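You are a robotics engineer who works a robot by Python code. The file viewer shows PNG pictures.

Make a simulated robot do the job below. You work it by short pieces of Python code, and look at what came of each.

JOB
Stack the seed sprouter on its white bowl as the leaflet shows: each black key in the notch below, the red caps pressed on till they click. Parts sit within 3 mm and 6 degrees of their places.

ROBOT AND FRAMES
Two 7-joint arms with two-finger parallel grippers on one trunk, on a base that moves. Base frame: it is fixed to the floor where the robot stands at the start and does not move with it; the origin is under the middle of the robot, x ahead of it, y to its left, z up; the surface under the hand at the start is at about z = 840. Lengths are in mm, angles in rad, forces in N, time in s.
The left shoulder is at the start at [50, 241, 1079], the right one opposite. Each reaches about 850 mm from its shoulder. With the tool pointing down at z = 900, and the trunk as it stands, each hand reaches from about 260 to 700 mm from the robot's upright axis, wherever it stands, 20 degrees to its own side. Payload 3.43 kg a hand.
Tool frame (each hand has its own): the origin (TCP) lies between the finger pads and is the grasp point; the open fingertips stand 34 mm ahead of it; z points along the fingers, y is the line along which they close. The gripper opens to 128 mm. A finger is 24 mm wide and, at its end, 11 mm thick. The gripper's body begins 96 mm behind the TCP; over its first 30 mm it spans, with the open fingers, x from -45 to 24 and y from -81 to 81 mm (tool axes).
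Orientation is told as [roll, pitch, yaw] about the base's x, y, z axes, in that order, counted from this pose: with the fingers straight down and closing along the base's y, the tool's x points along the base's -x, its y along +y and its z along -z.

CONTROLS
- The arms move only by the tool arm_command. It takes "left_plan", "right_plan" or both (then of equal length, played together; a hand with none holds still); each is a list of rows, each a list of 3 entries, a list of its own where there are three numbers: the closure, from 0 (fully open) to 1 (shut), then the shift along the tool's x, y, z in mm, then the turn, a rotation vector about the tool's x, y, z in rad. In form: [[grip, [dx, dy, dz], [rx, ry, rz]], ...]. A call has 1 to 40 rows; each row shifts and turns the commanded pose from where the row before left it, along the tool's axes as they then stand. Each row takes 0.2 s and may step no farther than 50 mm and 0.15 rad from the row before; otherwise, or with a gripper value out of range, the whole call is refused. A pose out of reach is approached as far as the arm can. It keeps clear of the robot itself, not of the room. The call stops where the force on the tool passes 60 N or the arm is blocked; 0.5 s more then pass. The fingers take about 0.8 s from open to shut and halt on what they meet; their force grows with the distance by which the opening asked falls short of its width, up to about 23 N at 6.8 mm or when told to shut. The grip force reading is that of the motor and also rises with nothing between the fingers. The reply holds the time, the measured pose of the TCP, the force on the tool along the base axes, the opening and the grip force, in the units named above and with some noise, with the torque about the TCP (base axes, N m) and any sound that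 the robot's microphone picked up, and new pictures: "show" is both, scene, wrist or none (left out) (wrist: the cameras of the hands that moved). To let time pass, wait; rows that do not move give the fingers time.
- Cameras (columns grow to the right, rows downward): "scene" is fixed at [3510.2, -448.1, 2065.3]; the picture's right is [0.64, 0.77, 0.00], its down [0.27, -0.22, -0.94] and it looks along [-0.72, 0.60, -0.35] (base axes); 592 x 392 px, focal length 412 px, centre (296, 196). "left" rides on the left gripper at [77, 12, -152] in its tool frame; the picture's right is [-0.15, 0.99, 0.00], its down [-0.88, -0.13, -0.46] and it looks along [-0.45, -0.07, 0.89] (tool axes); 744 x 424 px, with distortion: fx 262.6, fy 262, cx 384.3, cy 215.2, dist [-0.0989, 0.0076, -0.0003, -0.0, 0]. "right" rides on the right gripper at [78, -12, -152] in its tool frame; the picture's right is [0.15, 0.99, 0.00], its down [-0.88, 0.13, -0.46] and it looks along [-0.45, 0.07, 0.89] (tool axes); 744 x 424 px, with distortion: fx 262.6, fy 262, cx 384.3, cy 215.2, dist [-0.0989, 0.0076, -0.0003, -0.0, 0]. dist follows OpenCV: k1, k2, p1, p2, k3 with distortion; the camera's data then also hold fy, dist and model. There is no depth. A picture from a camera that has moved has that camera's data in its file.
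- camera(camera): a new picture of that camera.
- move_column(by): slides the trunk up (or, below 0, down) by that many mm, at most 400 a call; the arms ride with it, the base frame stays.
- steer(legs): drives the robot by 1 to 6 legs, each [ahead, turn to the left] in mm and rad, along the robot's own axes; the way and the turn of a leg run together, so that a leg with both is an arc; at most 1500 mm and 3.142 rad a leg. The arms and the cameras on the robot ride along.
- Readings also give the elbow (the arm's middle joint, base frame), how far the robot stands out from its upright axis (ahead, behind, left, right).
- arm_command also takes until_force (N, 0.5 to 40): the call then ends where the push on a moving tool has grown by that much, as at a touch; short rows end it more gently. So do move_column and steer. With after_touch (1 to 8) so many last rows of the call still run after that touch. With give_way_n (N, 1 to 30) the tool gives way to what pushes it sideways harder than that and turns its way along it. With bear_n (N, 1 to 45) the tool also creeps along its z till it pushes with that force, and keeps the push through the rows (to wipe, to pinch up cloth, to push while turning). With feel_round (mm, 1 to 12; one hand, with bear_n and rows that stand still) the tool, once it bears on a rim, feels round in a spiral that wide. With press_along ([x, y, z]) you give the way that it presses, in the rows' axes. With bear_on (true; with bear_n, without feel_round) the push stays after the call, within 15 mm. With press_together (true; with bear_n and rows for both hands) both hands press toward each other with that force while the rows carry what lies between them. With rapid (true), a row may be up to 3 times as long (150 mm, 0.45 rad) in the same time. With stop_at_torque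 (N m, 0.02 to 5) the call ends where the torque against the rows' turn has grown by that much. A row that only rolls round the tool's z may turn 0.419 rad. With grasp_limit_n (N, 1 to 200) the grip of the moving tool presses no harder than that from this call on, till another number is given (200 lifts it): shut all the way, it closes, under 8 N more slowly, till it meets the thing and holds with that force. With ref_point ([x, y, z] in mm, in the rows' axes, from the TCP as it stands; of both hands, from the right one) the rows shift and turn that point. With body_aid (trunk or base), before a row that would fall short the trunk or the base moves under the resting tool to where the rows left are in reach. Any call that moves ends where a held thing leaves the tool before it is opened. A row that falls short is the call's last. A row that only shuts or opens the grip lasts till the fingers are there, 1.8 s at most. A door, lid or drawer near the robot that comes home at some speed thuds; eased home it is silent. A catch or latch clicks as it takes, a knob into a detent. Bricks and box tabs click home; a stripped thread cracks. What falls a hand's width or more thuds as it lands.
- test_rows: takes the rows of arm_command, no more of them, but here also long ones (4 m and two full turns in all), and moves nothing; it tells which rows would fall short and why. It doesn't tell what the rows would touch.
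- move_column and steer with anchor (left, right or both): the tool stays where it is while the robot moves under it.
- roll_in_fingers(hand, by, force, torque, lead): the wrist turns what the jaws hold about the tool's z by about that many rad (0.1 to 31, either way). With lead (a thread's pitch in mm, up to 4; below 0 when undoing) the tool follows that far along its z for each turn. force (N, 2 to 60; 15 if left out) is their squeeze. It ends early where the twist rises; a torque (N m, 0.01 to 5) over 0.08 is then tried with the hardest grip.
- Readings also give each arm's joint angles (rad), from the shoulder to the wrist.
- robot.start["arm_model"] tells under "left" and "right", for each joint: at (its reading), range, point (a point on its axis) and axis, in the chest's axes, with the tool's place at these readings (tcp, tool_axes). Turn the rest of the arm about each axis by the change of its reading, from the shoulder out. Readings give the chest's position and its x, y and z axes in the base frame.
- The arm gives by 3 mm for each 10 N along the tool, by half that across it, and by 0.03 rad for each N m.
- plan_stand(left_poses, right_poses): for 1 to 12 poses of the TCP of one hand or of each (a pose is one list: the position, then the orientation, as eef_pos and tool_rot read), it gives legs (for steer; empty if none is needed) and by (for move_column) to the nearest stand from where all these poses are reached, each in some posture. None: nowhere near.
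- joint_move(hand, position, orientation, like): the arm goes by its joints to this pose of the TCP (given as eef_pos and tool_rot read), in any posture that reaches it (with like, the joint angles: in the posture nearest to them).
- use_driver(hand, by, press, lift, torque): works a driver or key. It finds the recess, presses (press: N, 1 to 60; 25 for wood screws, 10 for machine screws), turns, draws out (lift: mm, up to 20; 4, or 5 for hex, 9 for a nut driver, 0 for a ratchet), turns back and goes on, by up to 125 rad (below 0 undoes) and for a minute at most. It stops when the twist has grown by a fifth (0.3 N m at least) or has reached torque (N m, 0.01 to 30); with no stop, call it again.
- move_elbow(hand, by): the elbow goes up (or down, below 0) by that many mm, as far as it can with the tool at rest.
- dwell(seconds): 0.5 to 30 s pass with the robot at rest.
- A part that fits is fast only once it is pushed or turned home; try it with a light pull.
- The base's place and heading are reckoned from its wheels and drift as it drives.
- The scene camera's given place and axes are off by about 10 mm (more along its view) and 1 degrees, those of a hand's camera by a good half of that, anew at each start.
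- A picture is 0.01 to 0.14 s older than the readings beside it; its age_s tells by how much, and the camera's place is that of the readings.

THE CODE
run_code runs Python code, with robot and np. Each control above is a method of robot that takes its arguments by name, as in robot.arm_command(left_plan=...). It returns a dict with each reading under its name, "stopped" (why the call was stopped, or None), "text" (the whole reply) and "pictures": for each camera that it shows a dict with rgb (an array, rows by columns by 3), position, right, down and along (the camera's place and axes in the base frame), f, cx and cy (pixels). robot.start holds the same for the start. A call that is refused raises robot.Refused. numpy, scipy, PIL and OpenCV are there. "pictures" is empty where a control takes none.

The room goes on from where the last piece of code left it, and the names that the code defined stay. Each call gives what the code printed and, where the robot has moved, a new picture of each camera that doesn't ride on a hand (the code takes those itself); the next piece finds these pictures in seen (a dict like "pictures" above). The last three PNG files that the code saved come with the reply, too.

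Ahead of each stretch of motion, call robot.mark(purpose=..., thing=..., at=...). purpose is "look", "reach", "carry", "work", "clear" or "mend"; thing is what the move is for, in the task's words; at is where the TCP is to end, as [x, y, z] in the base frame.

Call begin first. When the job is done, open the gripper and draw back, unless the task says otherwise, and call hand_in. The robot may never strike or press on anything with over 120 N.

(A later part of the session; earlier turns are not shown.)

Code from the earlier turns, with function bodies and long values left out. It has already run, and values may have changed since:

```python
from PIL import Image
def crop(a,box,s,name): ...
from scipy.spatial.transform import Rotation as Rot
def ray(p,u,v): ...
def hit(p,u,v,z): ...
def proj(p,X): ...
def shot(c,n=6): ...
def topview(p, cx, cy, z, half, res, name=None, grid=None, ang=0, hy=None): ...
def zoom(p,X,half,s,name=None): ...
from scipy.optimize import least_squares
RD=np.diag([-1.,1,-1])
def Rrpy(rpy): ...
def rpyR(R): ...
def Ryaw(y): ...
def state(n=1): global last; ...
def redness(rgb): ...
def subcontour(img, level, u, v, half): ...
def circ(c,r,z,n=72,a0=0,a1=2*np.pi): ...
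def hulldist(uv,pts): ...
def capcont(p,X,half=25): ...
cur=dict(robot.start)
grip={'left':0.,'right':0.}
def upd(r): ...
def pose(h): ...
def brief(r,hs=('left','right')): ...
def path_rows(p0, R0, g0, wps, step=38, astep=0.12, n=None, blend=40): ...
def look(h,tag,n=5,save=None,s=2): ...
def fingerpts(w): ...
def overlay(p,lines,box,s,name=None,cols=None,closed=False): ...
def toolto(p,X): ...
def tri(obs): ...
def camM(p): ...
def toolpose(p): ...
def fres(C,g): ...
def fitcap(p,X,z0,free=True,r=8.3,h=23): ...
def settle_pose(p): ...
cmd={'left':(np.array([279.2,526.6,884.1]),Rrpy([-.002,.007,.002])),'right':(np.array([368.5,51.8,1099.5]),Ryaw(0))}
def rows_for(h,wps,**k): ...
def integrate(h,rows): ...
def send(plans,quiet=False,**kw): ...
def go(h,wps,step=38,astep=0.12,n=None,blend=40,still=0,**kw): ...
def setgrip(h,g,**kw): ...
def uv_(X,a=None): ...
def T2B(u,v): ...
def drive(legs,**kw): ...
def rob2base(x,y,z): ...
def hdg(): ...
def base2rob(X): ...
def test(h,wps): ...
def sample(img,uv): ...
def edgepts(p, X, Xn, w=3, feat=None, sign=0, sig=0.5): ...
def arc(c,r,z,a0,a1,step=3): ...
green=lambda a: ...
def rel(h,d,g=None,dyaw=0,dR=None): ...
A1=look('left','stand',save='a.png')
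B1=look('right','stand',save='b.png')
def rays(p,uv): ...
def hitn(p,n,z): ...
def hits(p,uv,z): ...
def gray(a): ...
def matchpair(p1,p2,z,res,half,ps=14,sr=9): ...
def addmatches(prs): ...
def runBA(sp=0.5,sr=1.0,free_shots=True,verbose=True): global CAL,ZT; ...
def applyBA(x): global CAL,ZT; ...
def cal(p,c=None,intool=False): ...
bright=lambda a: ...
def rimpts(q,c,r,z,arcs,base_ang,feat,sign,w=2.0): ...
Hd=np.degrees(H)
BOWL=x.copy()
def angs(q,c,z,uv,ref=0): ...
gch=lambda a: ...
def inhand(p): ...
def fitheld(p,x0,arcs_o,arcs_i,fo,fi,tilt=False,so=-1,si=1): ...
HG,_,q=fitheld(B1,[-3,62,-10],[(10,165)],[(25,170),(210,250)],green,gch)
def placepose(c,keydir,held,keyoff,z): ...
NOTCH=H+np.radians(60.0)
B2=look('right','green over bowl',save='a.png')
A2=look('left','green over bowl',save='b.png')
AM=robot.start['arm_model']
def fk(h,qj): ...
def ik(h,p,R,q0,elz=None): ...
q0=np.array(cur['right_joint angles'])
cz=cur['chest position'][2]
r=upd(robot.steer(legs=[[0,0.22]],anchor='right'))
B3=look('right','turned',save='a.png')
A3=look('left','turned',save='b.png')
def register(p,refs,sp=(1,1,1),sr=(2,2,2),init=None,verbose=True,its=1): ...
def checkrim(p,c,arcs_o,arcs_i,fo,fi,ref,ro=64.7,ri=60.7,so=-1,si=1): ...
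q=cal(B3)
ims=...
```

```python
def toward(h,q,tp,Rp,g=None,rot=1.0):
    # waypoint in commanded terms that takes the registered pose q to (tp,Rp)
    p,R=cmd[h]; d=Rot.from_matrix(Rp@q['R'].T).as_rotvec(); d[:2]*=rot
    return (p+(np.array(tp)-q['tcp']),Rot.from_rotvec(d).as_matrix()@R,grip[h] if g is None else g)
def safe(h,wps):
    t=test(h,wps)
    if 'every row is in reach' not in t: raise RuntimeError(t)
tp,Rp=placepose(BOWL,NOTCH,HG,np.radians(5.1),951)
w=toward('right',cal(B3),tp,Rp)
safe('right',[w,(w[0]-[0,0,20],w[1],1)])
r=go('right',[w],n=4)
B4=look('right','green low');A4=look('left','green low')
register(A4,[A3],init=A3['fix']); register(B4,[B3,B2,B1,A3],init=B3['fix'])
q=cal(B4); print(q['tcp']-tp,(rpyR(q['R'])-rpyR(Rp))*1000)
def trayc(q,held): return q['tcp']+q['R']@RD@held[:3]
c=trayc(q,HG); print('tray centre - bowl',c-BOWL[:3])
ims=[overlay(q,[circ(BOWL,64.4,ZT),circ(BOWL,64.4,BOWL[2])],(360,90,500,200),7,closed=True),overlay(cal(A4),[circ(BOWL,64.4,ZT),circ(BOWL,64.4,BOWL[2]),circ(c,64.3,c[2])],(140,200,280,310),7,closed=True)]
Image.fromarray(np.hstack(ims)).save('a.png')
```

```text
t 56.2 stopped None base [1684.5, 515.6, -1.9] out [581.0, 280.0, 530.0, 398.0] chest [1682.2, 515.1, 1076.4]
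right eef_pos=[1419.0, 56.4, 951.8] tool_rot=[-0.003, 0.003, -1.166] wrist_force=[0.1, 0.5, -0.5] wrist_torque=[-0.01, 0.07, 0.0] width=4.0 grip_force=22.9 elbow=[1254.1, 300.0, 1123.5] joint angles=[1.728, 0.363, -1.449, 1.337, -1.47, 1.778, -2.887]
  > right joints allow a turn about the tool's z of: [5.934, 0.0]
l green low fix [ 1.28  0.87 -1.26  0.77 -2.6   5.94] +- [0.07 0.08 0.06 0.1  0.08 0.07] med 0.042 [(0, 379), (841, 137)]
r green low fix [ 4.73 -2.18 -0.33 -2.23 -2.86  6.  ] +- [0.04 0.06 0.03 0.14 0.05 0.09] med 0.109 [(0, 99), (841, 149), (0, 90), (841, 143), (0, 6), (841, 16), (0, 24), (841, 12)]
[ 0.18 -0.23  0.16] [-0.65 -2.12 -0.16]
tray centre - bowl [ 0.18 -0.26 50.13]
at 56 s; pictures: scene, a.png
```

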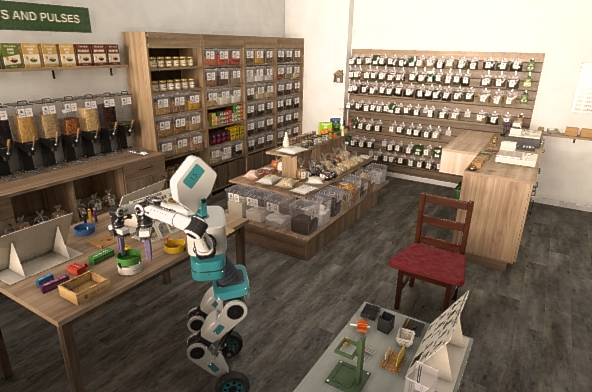

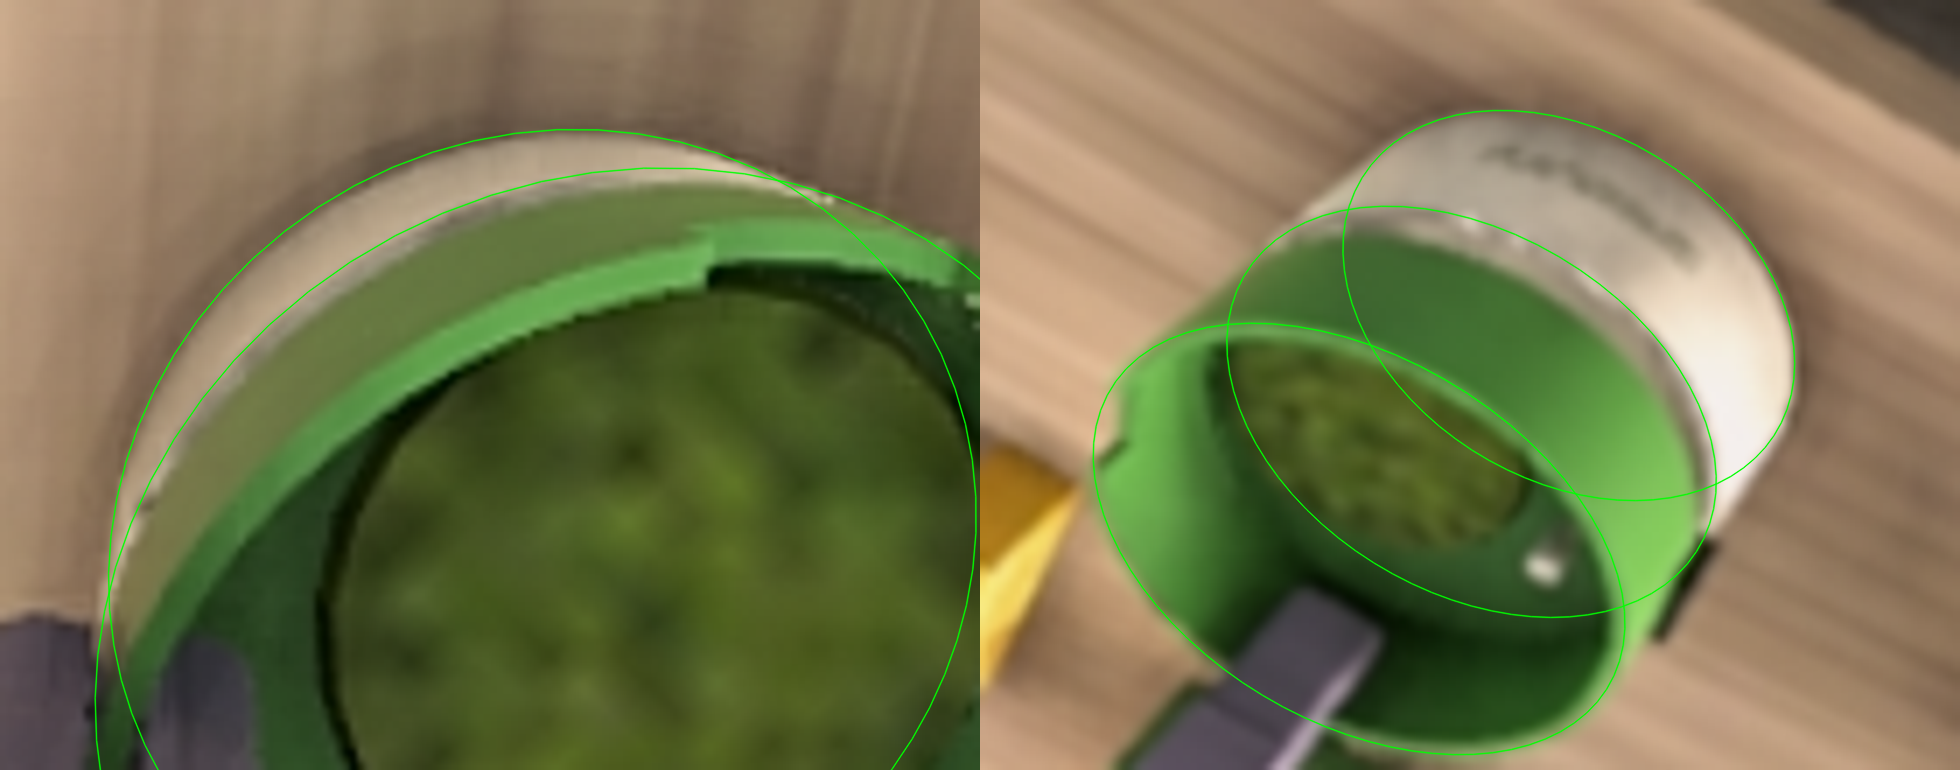

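```python
def lower(h,d,stepmm=2.,F=4,**kw):
    n=int(np.ceil(d/stepmm)); R=cmd[h][1]; v=(R.T@np.array([0,0,-d/n])).tolist()
    return send({h:[[grip[h],v,[0,0,0]]]*n},until_force=F,**kw)
r=lower('right',20)
B5=look('right','green seated');A5=look('left','green seated')
register(A5,[A3],init=A3['fix']); register(B5,[B4,B3],init=B3['fix'])
q=cal(B5); c=trayc(q,HG); print('tray centre - bowl',c-BOWL[:3],(rpyR(q['R'])-rpyR(Rp))*1000)
print(fitheld(B5,HG,[(10,165)],[(25,170),(210,250)],green,gch)[:2])
ims=[overlay(q,[circ(BOWL,64.4,ZT),circ(BOWL,64.4,BOWL[2])],(360,90,500,200),7,closed=True),overlay(cal(A5),[circ(BOWL,64.4,ZT)],(140,200,280,310),7,closed=True)]
Image.fromarray(np.hstack(ims)).save('a.png')
```

```text
!! resync right [1420.61   57.05  930.87]
t 58.6 stopped stopped in row 9 (right hand): the force on the tool changed by as much as was asked; the commanded pose now lies on the row's line, as far along as the tool got base [1684.5, 515.7, -1.9] out [581.0, 280.0, 529.0, 401.0] chest [1682.1, 515.3, 1076.3]
right eef_pos=[1418.9, 56.2, 938.1] tool_rot=[-0.001, -0.003, -1.165] wrist_force=[-0.9, -0.1, -0.4] wrist_torque=[-0.02, -0.03, -0.03] width=4.0 grip_force=23.5 elbow=[1254.0, 302.4, 1115.3] joint angles=[1.705, 0.374, -1.456, 1.358, -1.484, 1.754, -2.882]
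  > right joints allow a turn about the tool's z of: [5.934, 0.0]
  > stopped in row 9 (right hand): the force on the tool changed by as much as was asked; the commanded pose now lies on the row's line, as far along as the tool got
l green seated fix [ 1.48  0.74 -1.44  1.01 -2.56  5.95] +- [0.07 0.08 0.06 0.09 0.07 0.07] med 0.039 [(0, 383), (841, 144)]
r green seated fix [ 4.82 -0.68 -0.35 -1.53 -1.3   7.39] +- [0.04 0.06 0.04 0.1  0.05 0.09] med 0.149 [(0, 172), (841, 158), (0, 100), (841, 138)]
tray centre - bowl [-0.07 -0.08 37.34] [ 0.87 -7.37  1.11]
(array([-0.24, 62.09, -9.3 ]), np.float64(0.11976930730488218))
at 59 s; pictures: scene, a.png
```

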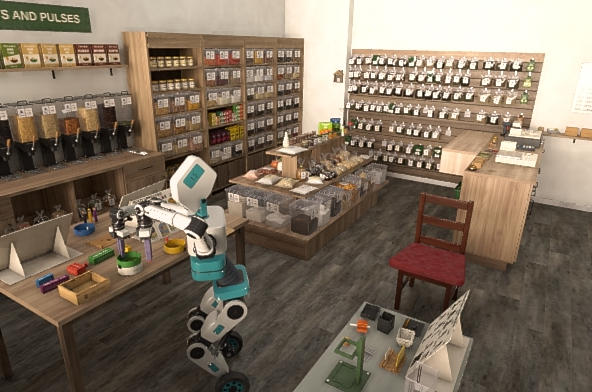

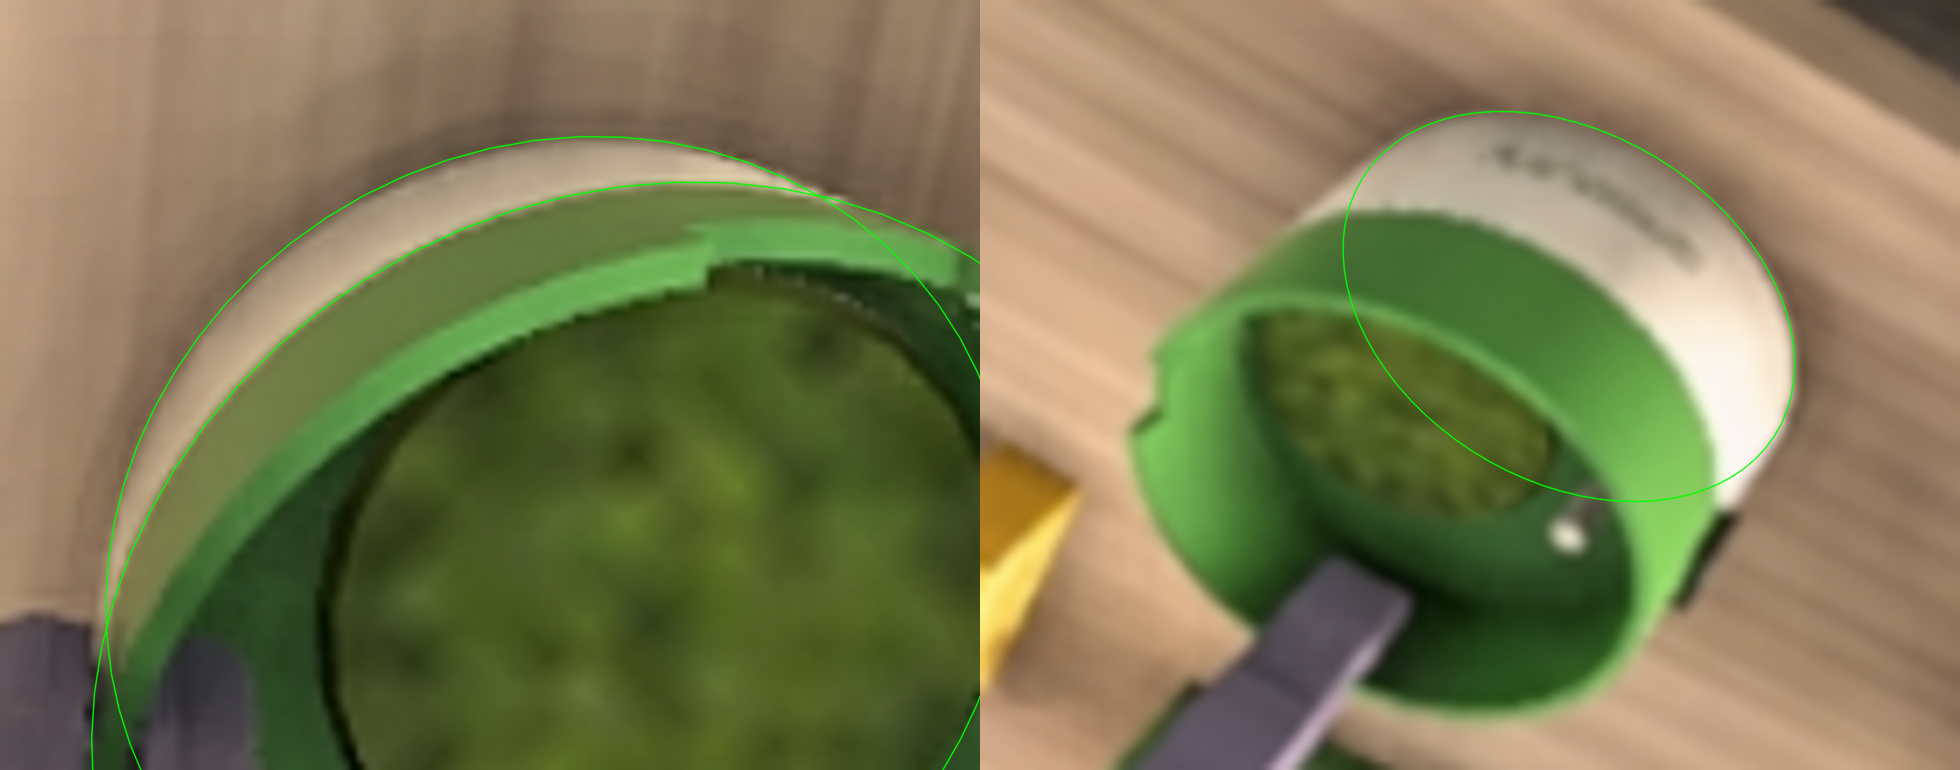

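```python
H=hdg(); Hd=np.degrees(H)
GREEN=np.r_[BOWL[:2],BOWL[2]+37.3]
c=rob2base(241,-249,885)
x=topview(cal(A1),c[0],c[1],885,110,.25,None,20,H,110); y=topview(cal(A3),c[0],c[1],885,110,.25,None,20,H,110)
Image.fromarray(np.hstack([x,y])).save('a.png')
post=GREEN+35.5*np.array([np.cos(NOTCH),np.sin(NOTCH),0]); print(base2rob(post),np.degrees(NOTCH-H))
for yaw in(47,30,10):
    print(yaw,test('left',[(np.r_[post[:2],1020],Ryaw(H+np.radians(yaw)),1),(np.r_[post[:2],935],Ryaw(H+np.radians(yaw)),1)]))
for yaw in(-50,-70):
    a=np.radians(yaw+90); t=np.array([241+62.5*np.cos(a),-249+62.5*np.sin(a)])
    print(yaw,test('right',[rel('right',[0,0,60]),(rob2base(*t,1000),Ryaw(H+np.radians(yaw)),1),(rob2base(*t,895),Ryaw(H+np.radians(yaw)),1)]))
```

```text
[501.1  -21.57 928.68] 47.76630691781645
47 left hand would fall short: row 1, 2 (row 1: joint 2 at its end (1 is at the shoulder); short by 189.0 mm and 0.419 rad; another posture of the arm reaches the last pose; with body_aid the robot looks for a place from which the rows are in reach)
30 left hand would fall short: row 1, 2 (row 1: joint 2 at its end (1 is at the shoulder); short by 189.0 mm and 0.279 rad; another posture of the arm reaches the last pose; with body_aid the robot looks for a place from which the rows are in reach)
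10 left hand would fall short: row 1, 2 (row 1: joint 2 at its end (1 is at the shoulder); short by 189.0 mm and 0.087 rad; another posture of the arm reaches the last pose; with body_aid the robot looks for a place from which the rows are in reach)
-50 every row is in reach
-70 every row is in reach
at 59 s; pictures: scene, a.png
```

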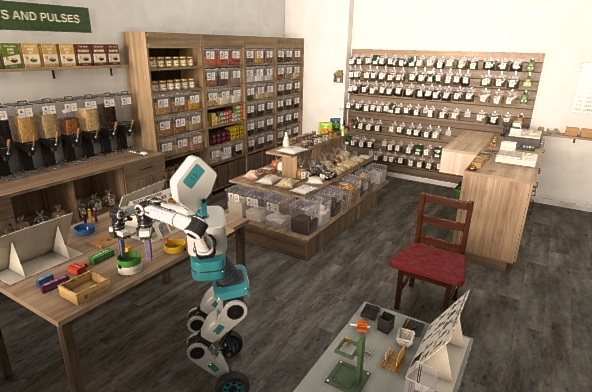

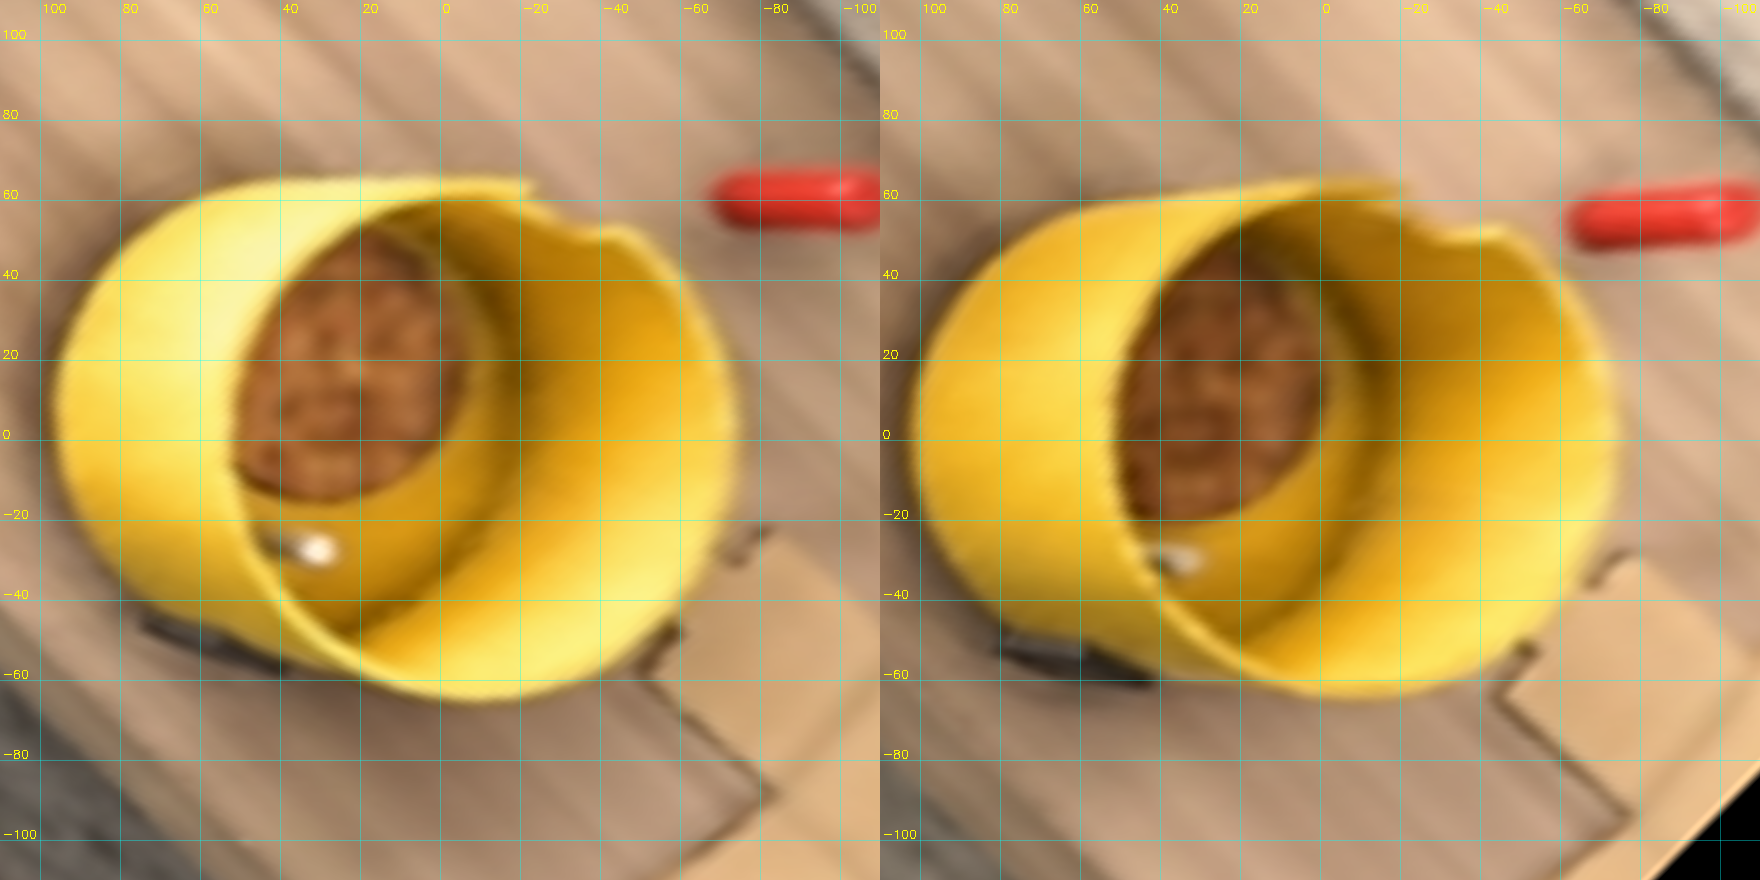

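```python
qL=np.array(cur['left_joint angles']); cz=cur['chest position'][2]
for tgt,yaw in(([501,-22,1030],47),([450,150,1080],30),([400,260,1100],20)):
  for seed in([1.8,.1,-1.5,1.1,1.69,-1.7,1.8],[1.8,.1,-1.5,1.1,-1.45,1.7,-1.3]):
    qq,e,el=ik('left',np.array(tgt)-[0,0,cz],Ryaw(np.radians(yaw)),np.array(seed)); print(tgt,qq,round(e,2),el)
    if seed[4]>0:
      for s_ in np.linspace(0,1,7):
        p_,R_,el=fk('left',qL+(qq-qL)*s_); print('   ',p_+[0,0,cz],np.degrees(rpyR(R_)),el+[0,0,cz])
```

```text
[501, -22, 1030] [ 1.9  -0.01 -1.45  0.99  1.79 -1.85  1.87] 0.0 [342.02 218.11 103.2 ]
    [ 320.17  276.44 1105.44] [0.07 0.13 0.17] [  82.66  454.9  1299.3 ]
    [ 343.05  379.83 1110.31] [-22.45   0.01  28.44] [  38.16  526.92 1197.5 ]
    [ 383.07  412.02 1053.13] [-37.77  16.81  40.3 ] [  69.38  551.1  1083.18]
    [450.57 342.28 999.44] [-40.91  33.87  38.55] [ 163.57  523.03 1011.98]
    [500.68 204.13 988.74] [-29.92  40.16  36.83] [ 273.6   448.1  1015.84]
    [ 507.9    66.4  1003.69] [-10.56  28.98  41.54] [ 344.23  340.17 1086.05]
    [ 501.  -22. 1030.] [-0. -0. 47.] [ 342.02  218.11 1179.5 ]
[501, -22, 1030] [ 1.9  -0.01 -1.44  0.99 -1.35  1.85 -1.27] 0.0 [342.08 218.   103.02]
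[450, 150, 1080] [ 1.96  0.52 -1.35  1.49  1.9  -2.    1.6 ] 0.0 [305.65 379.41 109.55]
    [ 320.17  276.44 1105.44] [0.07 0.13 0.17] [  82.66  454.9  1299.3 ]
    [ 320.08  364.63 1112.  ] [-15.1   -1.95  22.41] [  30.29  514.95 1221.69]
    [ 332.54  399.35 1076.84] [-28.06   6.7   33.06] [  37.65  546.97 1129.35]
    [ 370.76  370.47 1040.67] [-33.54  16.79  32.5 ] [ 100.89  547.28 1062.48]
    [ 413.43  296.15 1031.72] [-29.71  21.29  27.98] [ 192.03  516.17 1050.19]
    [ 439.09  211.75 1047.98] [-16.58  16.56  26.79] [ 271.51  457.83 1097.9 ]
    [ 450.  150. 1080.] [ 0.  0. 30.] [ 305.65  379.41 1185.85]
[450, 150, 1080] [ 1.96  0.52 -1.34  1.49 -1.24  2.   -1.54] 0.0 [306.   379.22 108.97]
[400, 260, 1100] [ 1.98  0.84 -1.26  1.68  1.97 -2.13  1.35] 0.0 [249.   460.35  94.  ]
    [ 320.17  276.44 1105.44] [0.07 0.13 0.17] [  82.66  454.9  1299.3 ]
    [ 307.63  359.8  1115.59] [-10.8   -2.75  18.59] [  25.7   506.65 1235.71]
    [ 303.67  399.76 1090.38] [-21.57   2.02  27.98] [  18.3   539.66 1156.16]
    [ 323.37  392.73 1060.01] [-27.32   8.52  28.07] [  60.13  551.2  1092.38]
    [ 355.8   351.99 1049.21] [-25.82  11.76  23.38] [ 132.43  540.58 1070.01]
    [ 383.82  300.49 1063.73] [-16.05   9.43  19.68] [ 205.27  509.22 1098.99]
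    [ 400.  260. 1100.] [ 0.  0. 20.] [ 249.    460.35 1170.3 ]
[400, 260, 1100] [ 1.98  0.84 -1.26  1.68 -1.17  2.13 -1.79] 0.0 [249.52 460.14  93.38]
at 59 s; pictures: none, as the robot has not moved
```

```python
robot.mark(purpose='clear',thing='green tray',at=(cmd['right'][0]+[0,0,55]).tolist())
r=setgrip('right',.84,quiet=True)
B6=look('right','green released')
ty=rob2base(292,-223,960); Ry=Ryaw(H-np.radians(55))
wps=[rel('right',[0,0,75],.84),(ty+[0,0,45],Ry,.72),(ty,Ry,.70)]
safe('right',wps)
robot.mark(purpose='reach',thing='yellow tray',at=(ty-[0,0,65]).tolist())
r=go('right',wps,blend=25,step=35)
Y1=look('right','yellow hover',save='a.png'); A6=look('left','green free')
register(A6,[A3],init=A3['fix'])
overlay(cal(A6),[circ(BOWL,64.4,ZT),circ(GREEN,64.4,GREEN[2])],(140,200,280,310),7,'b.png',closed=True);
```

```text
t 63.5 stopped None base [1684.5, 515.7, -1.9] out [368.0, 280.0, 529.0, 562.0] chest [1682.1, 515.2, 1076.0]
right eef_pos=[1376.3, 313.6, 961.7] tool_rot=[-0.011, -0.006, -2.862] wrist_force=[-1.1, -1.0, -0.2] wrist_torque=[-0.04, 0.04, -0.03] width=38.2 grip_force=0.1 elbow=[1142.7, 496.7, 1158.6] joint angles=[2.091, 1.066, -1.625, 2.351, -1.108, 1.688, -0.881]
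  > right joints allow a turn about the tool's z of: [4.014, -2.094]
l green free fix [ 1.33  0.84 -1.43  0.92 -2.59  5.96] +- [0.07 0.08 0.06 0.1  0.08 0.08] med 0.041 [(0, 379), (841, 137)]
at 64 s; pictures: scene, a.png, b.png
```

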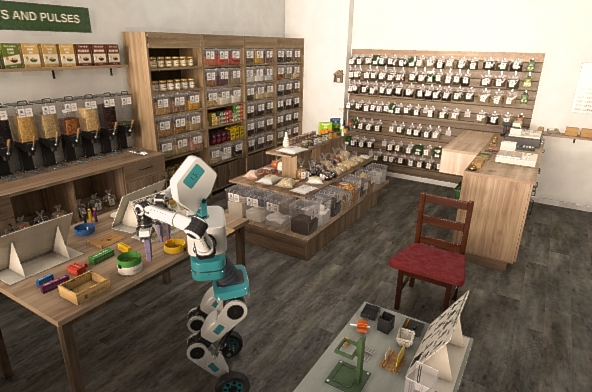

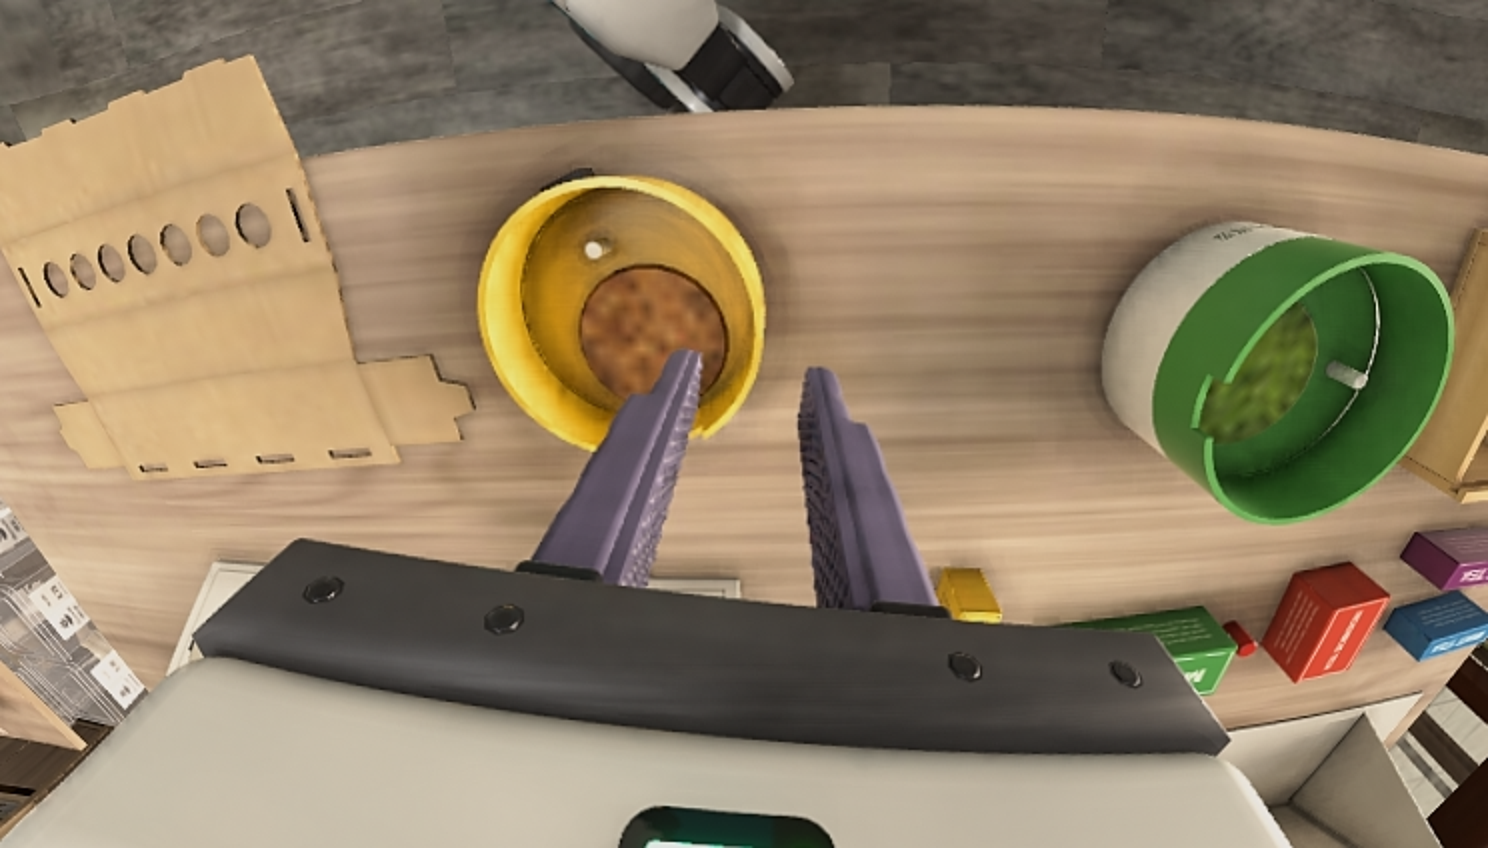

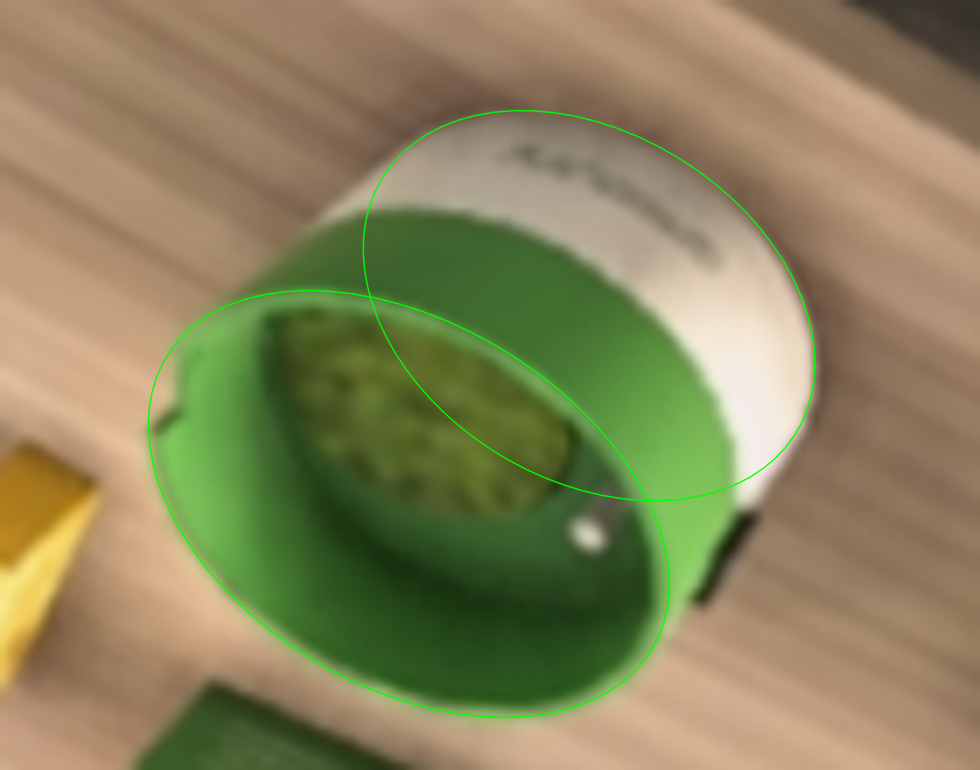

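```python
register(Y1,[A1,A3,B1,B3,B2],init=[2.5,-1,0,0,0,6],sp=(2,2,1)); register(B6,[B5,B4],init=B5['fix'])
a=zoom(cal(Y1),post-[0,0,24],16,20);b=zoom(cal(B6),post-[0,0,24],16,20);c=zoom(cal(A6),post-[0,0,24],16,20)
Image.fromarray(np.hstack([a,b,c])).save('b.png')
robot.mark(purpose='carry',thing='red cap',at=[post[0]-3,post[1],945])
r=upd(robot.joint_move(hand='left',position=[post[0]-3,post[1],1010],orientation=[0,0,float(NOTCH-.006)],like=[1.88,-0.01,-1.45,1.0,1.77,-1.8,1.87])); brief(r)
cmd['left']=(np.array([post[0]-3,post[1],1010]),Ryaw(NOTCH-.006))
C1=look('left','cap over green',save='a.png')
```

```text
r yellow hover fix [ 0.87 -1.8   1.51  2.76 -1.21  5.91] +- [0.14 0.14 0.1  0.35 0.84 0.3 ] med 0.227 [(841, 121), (841, 71), (841, 44), (841, 53), (841, 54)]
r green released fix [  2.07  -0.29   0.9  -10.6   -6.99  11.25] +- [0.05 0.07 0.05 0.11 0.08 0.12] med 0.353 [(0, 142), (841, 162), (0, 130), (841, 139)]
origin 660 173 scale 20
origin 431 229 scale 20
origin 208 258 scale 20
Traceback (most recent call last):
  File "code41", line 6, in <module>
    r=upd(robot.joint_move(hand='left',position=[post[0]-3,post[1],1010],orientation=[0,0,float(NOTCH-.006)],like=[1.88,-0.01,-1.45,1.0,1.77,-1.8,1.87])); brief(r)
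          ~~~~~~~~~~~~~~~~^^^^^^^^^^^^^^^^^^^^^^^^^^^^^^^^^^^^^^^^^^^^^^^^^^^^^^^^^^^^^^^^^^^^^^^^^^^^^^^^^^^^^^^^^^^^^^^^^^^^^^^^^^^^^^^^^^^^^^^^^^^^^^
Refused: it found no way there; nothing moved
at 64 s; pictures: scene, b.png
```

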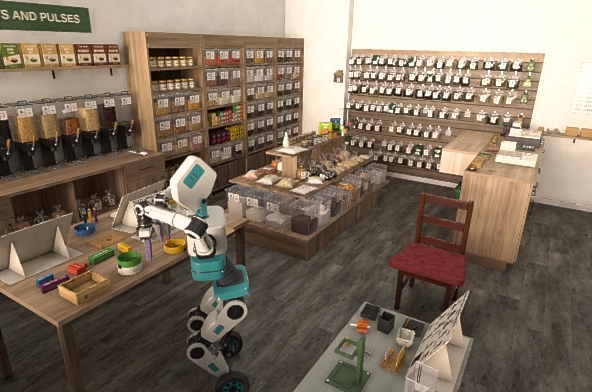

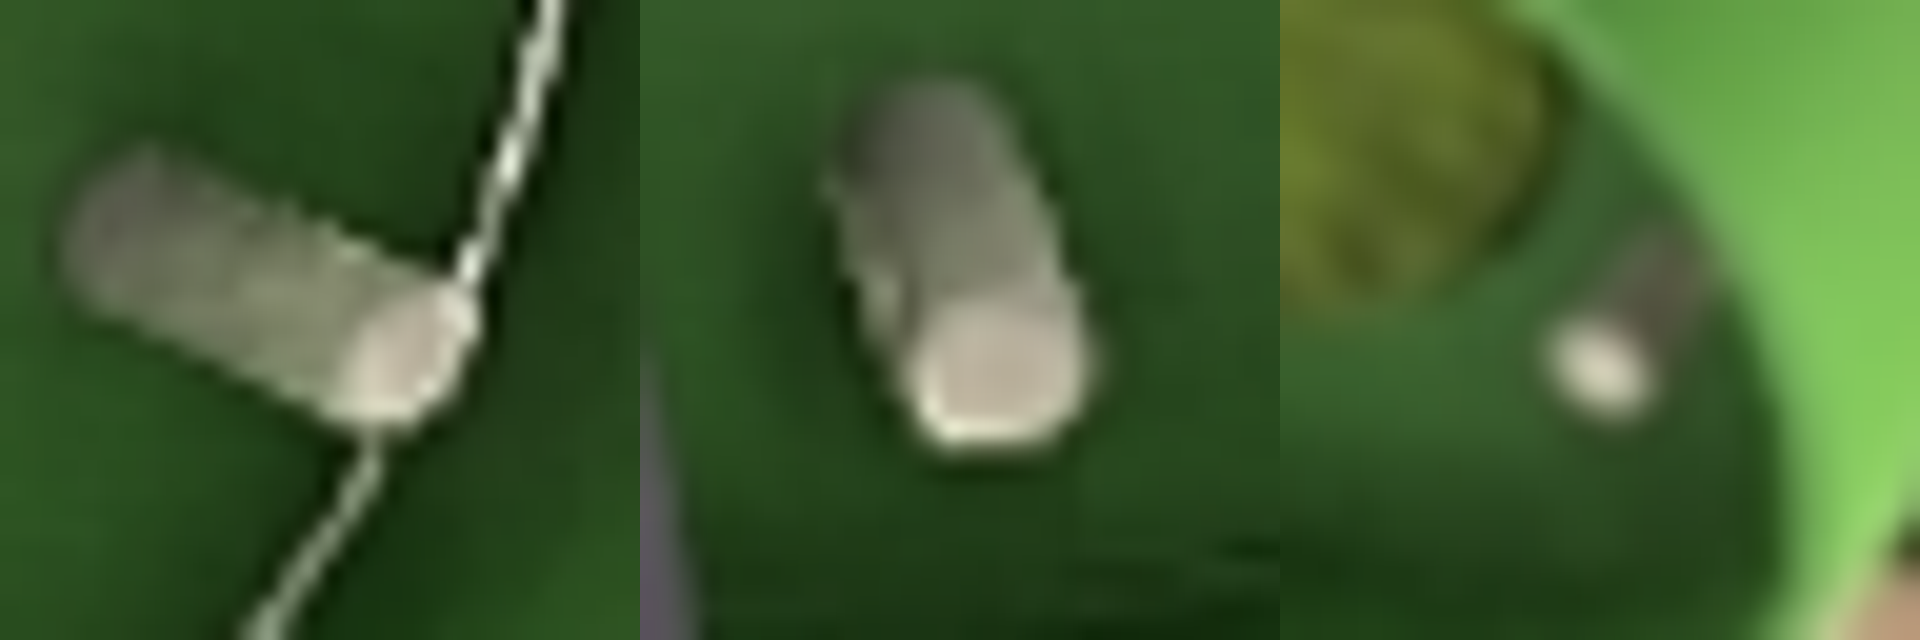

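```python
qL=np.array(cur['left_joint angles']); cz=cur['chest position'][2]
done=False
for tgt,yaw in(([495,10,1030],47),([485,60,1040],47),([470,110,1050],45),([450,160,1050],40),([430,220,1050],35)):
    qq,e,el=ik('left',np.array(tgt)-[0,0,cz],Ryaw(np.radians(yaw)),np.array([1.8,.1,-1.5,1.1,1.69,-1.7,1.8]))
    P=rob2base(*tgt)
    try:
        r=upd(robot.joint_move(hand='left',position=P.tolist(),orientation=[0,0,float(H+np.radians(yaw))],like=qq.tolist())); brief(r)
        cmd['left']=(P,Ryaw(H+np.radians(yaw))); done=True; print(tgt); break
    except robot.Refused as ex: print(tgt,qq,ex)
if done: C1=look('left','cap coming',save='a.png')
```

```text
[495, 10, 1030] [ 1.9   0.11 -1.44  1.13  1.81 -1.85  1.9 ] it found no way there; nothing moved
[485, 60, 1040] [ 1.91  0.26 -1.43  1.29  1.84 -1.88  1.91] it found no way there; nothing moved
[470, 110, 1050] [ 1.93  0.42 -1.41  1.43  1.87 -1.91  1.87] it found no way there; nothing moved
[450, 160, 1050] [ 1.93  0.58 -1.39  1.57  1.89 -1.94  1.77] it found no way there; nothing moved
[430, 220, 1050] [ 1.92  0.77 -1.36  1.69  1.9  -1.98  1.63] it found no way there; nothing moved
at 64 s; pictures: scene
```

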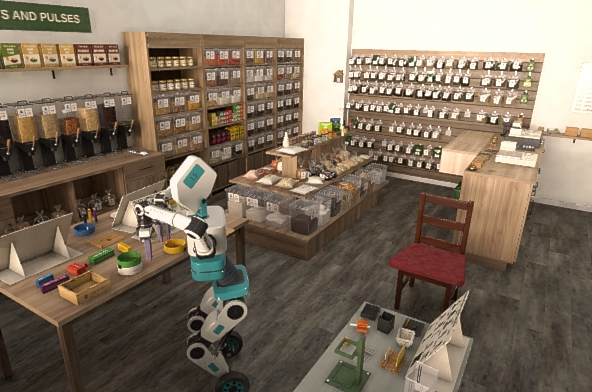

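```python
Rg=Ryaw(NOTCH-.006)
fin=[(np.r_[post[0]-3,post[1],1010],Rg,1),(np.r_[post[0]-3,post[1],935],Rg,1)]
def short(t): return t[:150]
for via in ([[350,350,960]],[[330,420,940]],[[300,500,920]],[[400,400,960]],[[300,300,960]],[[250,400,950]],[[300,550,900]],[[450,500,950]],[[330,420,900],[450,400,960]],[[300,450,850],[450,400,900]]):
    print(via,short(test('left',[(rob2base(*v),Ryaw(H+.3),1) for v in via]+fin)))
```

```text
[[350, 350, 960]] left hand would fall short: row 2, 3 (row 2: joint 1, 2 at its end (1 is at the shoulder); short by 171.0 mm and 0.227 rad; another posture of the arm
[[330, 420, 940]] left hand would fall short: row 2, 3 (row 2: joint 1, 2 at its end (1 is at the shoulder); short by 172.0 mm and 0.192 rad; another posture of the arm
[[300, 500, 920]] every row is in reach
[[400, 400, 960]] left hand would fall short: row 2, 3 (row 2: joint 1, 2 at its end (1 is at the shoulder); short by 177.0 mm and 0.209 rad; another posture of the arm
[[300, 300, 960]] left hand would fall short: row 2, 3 (row 2: joint 1, 2 at its end (1 is at the shoulder); short by 171.0 mm and 0.227 rad; another posture of the arm
[[250, 400, 950]] every row is in reach
[[300, 550, 900]] every row is in reach
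[[450, 500, 950]] left hand would fall short: row 2, 3 (row 2: joint 1, 2 at its end (1 is at the shoulder); short by 188.0 mm and 0.175 rad; another posture of the arm
[[330, 420, 900], [450, 400, 960]] left hand would fall short: row 3, 4 (row 3: joint 1, 2 at its end (1 is at the shoulder); short by 185.0 mm and 0.227 rad; another posture of the arm
[[300, 450, 850], [450, 400, 900]] every row is in reach
at 64 s; pictures: scene
```

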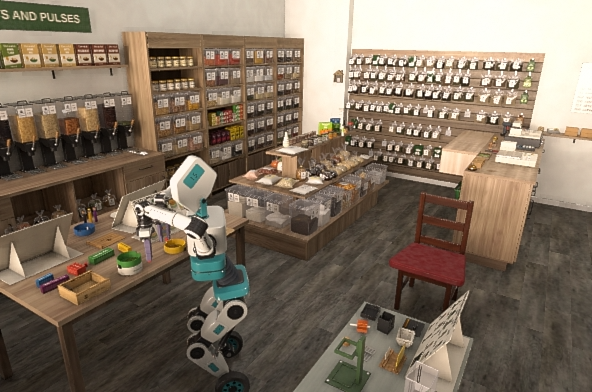

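```python
def testrows(h,rows): return robot.test_rows(**{h+'_plan':rows})['text']
res=[]
for x_ in(230,260,290):
  for y_ in(280,340,400):
    for z_ in(1010,980,950):
        wps=[(rob2base(x_,y_,z_),Ryaw(H+.3),1),fin[0]]
        rows=rows_for('left',wps,step=32,blend=30)
        ok='every row' in testrows('left',rows+[[1,[0,0,35],[0,0,0]]]*2)
        Ln=sum(np.linalg.norm(r_[1]) for r_ in rows)
        if ok: res.append((round(Ln),x_,y_,z_))
print(sorted(res))
```

```text
[(697, 230, 400, 950)]
at 64 s; pictures: scene
```

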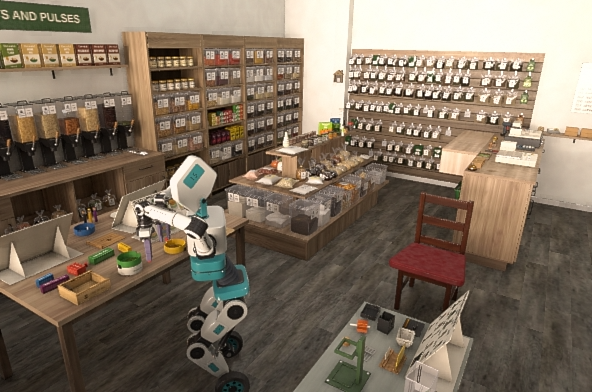

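```python
rows=rows_for('left',[(rob2base(228,410,942),Ryaw(H+.3),1),fin[0]],step=32,blend=30)
t=testrows('left',rows+[[1,[0,0,35],[0,0,0]]]*2); print(t,len(rows))
if 'every row' in t:
    r=send({'left':rows})
    C1=look('left','cap over green',save='a.png'); Y2=look('right','watch cap',save='b.png')
```

```text
every row is in reach 26
t 69.6 stopped None base [1684.5, 515.6, -1.9] out [565.0, 280.0, 292.0, 562.0] chest [1682.2, 515.2, 1076.8]
left eef_pos=[1494.5, 50.0, 1010.5] tool_rot=[-0.001, 0.003, -1.076] wrist_force=[1.0, -0.3, -0.4] wrist_torque=[-0.01, 0.02, 0.0] width=16.1 grip_force=23.5 elbow=[1780.5, 116.1, 1177.6] joint angles=[1.895, 0.0, -1.499, 1.026, 1.82, -1.792, 1.895]
  > left joints allow a turn about the tool's z of: [4.887, -1.047]
at 70 s; pictures: scene, a.png, b.png
```

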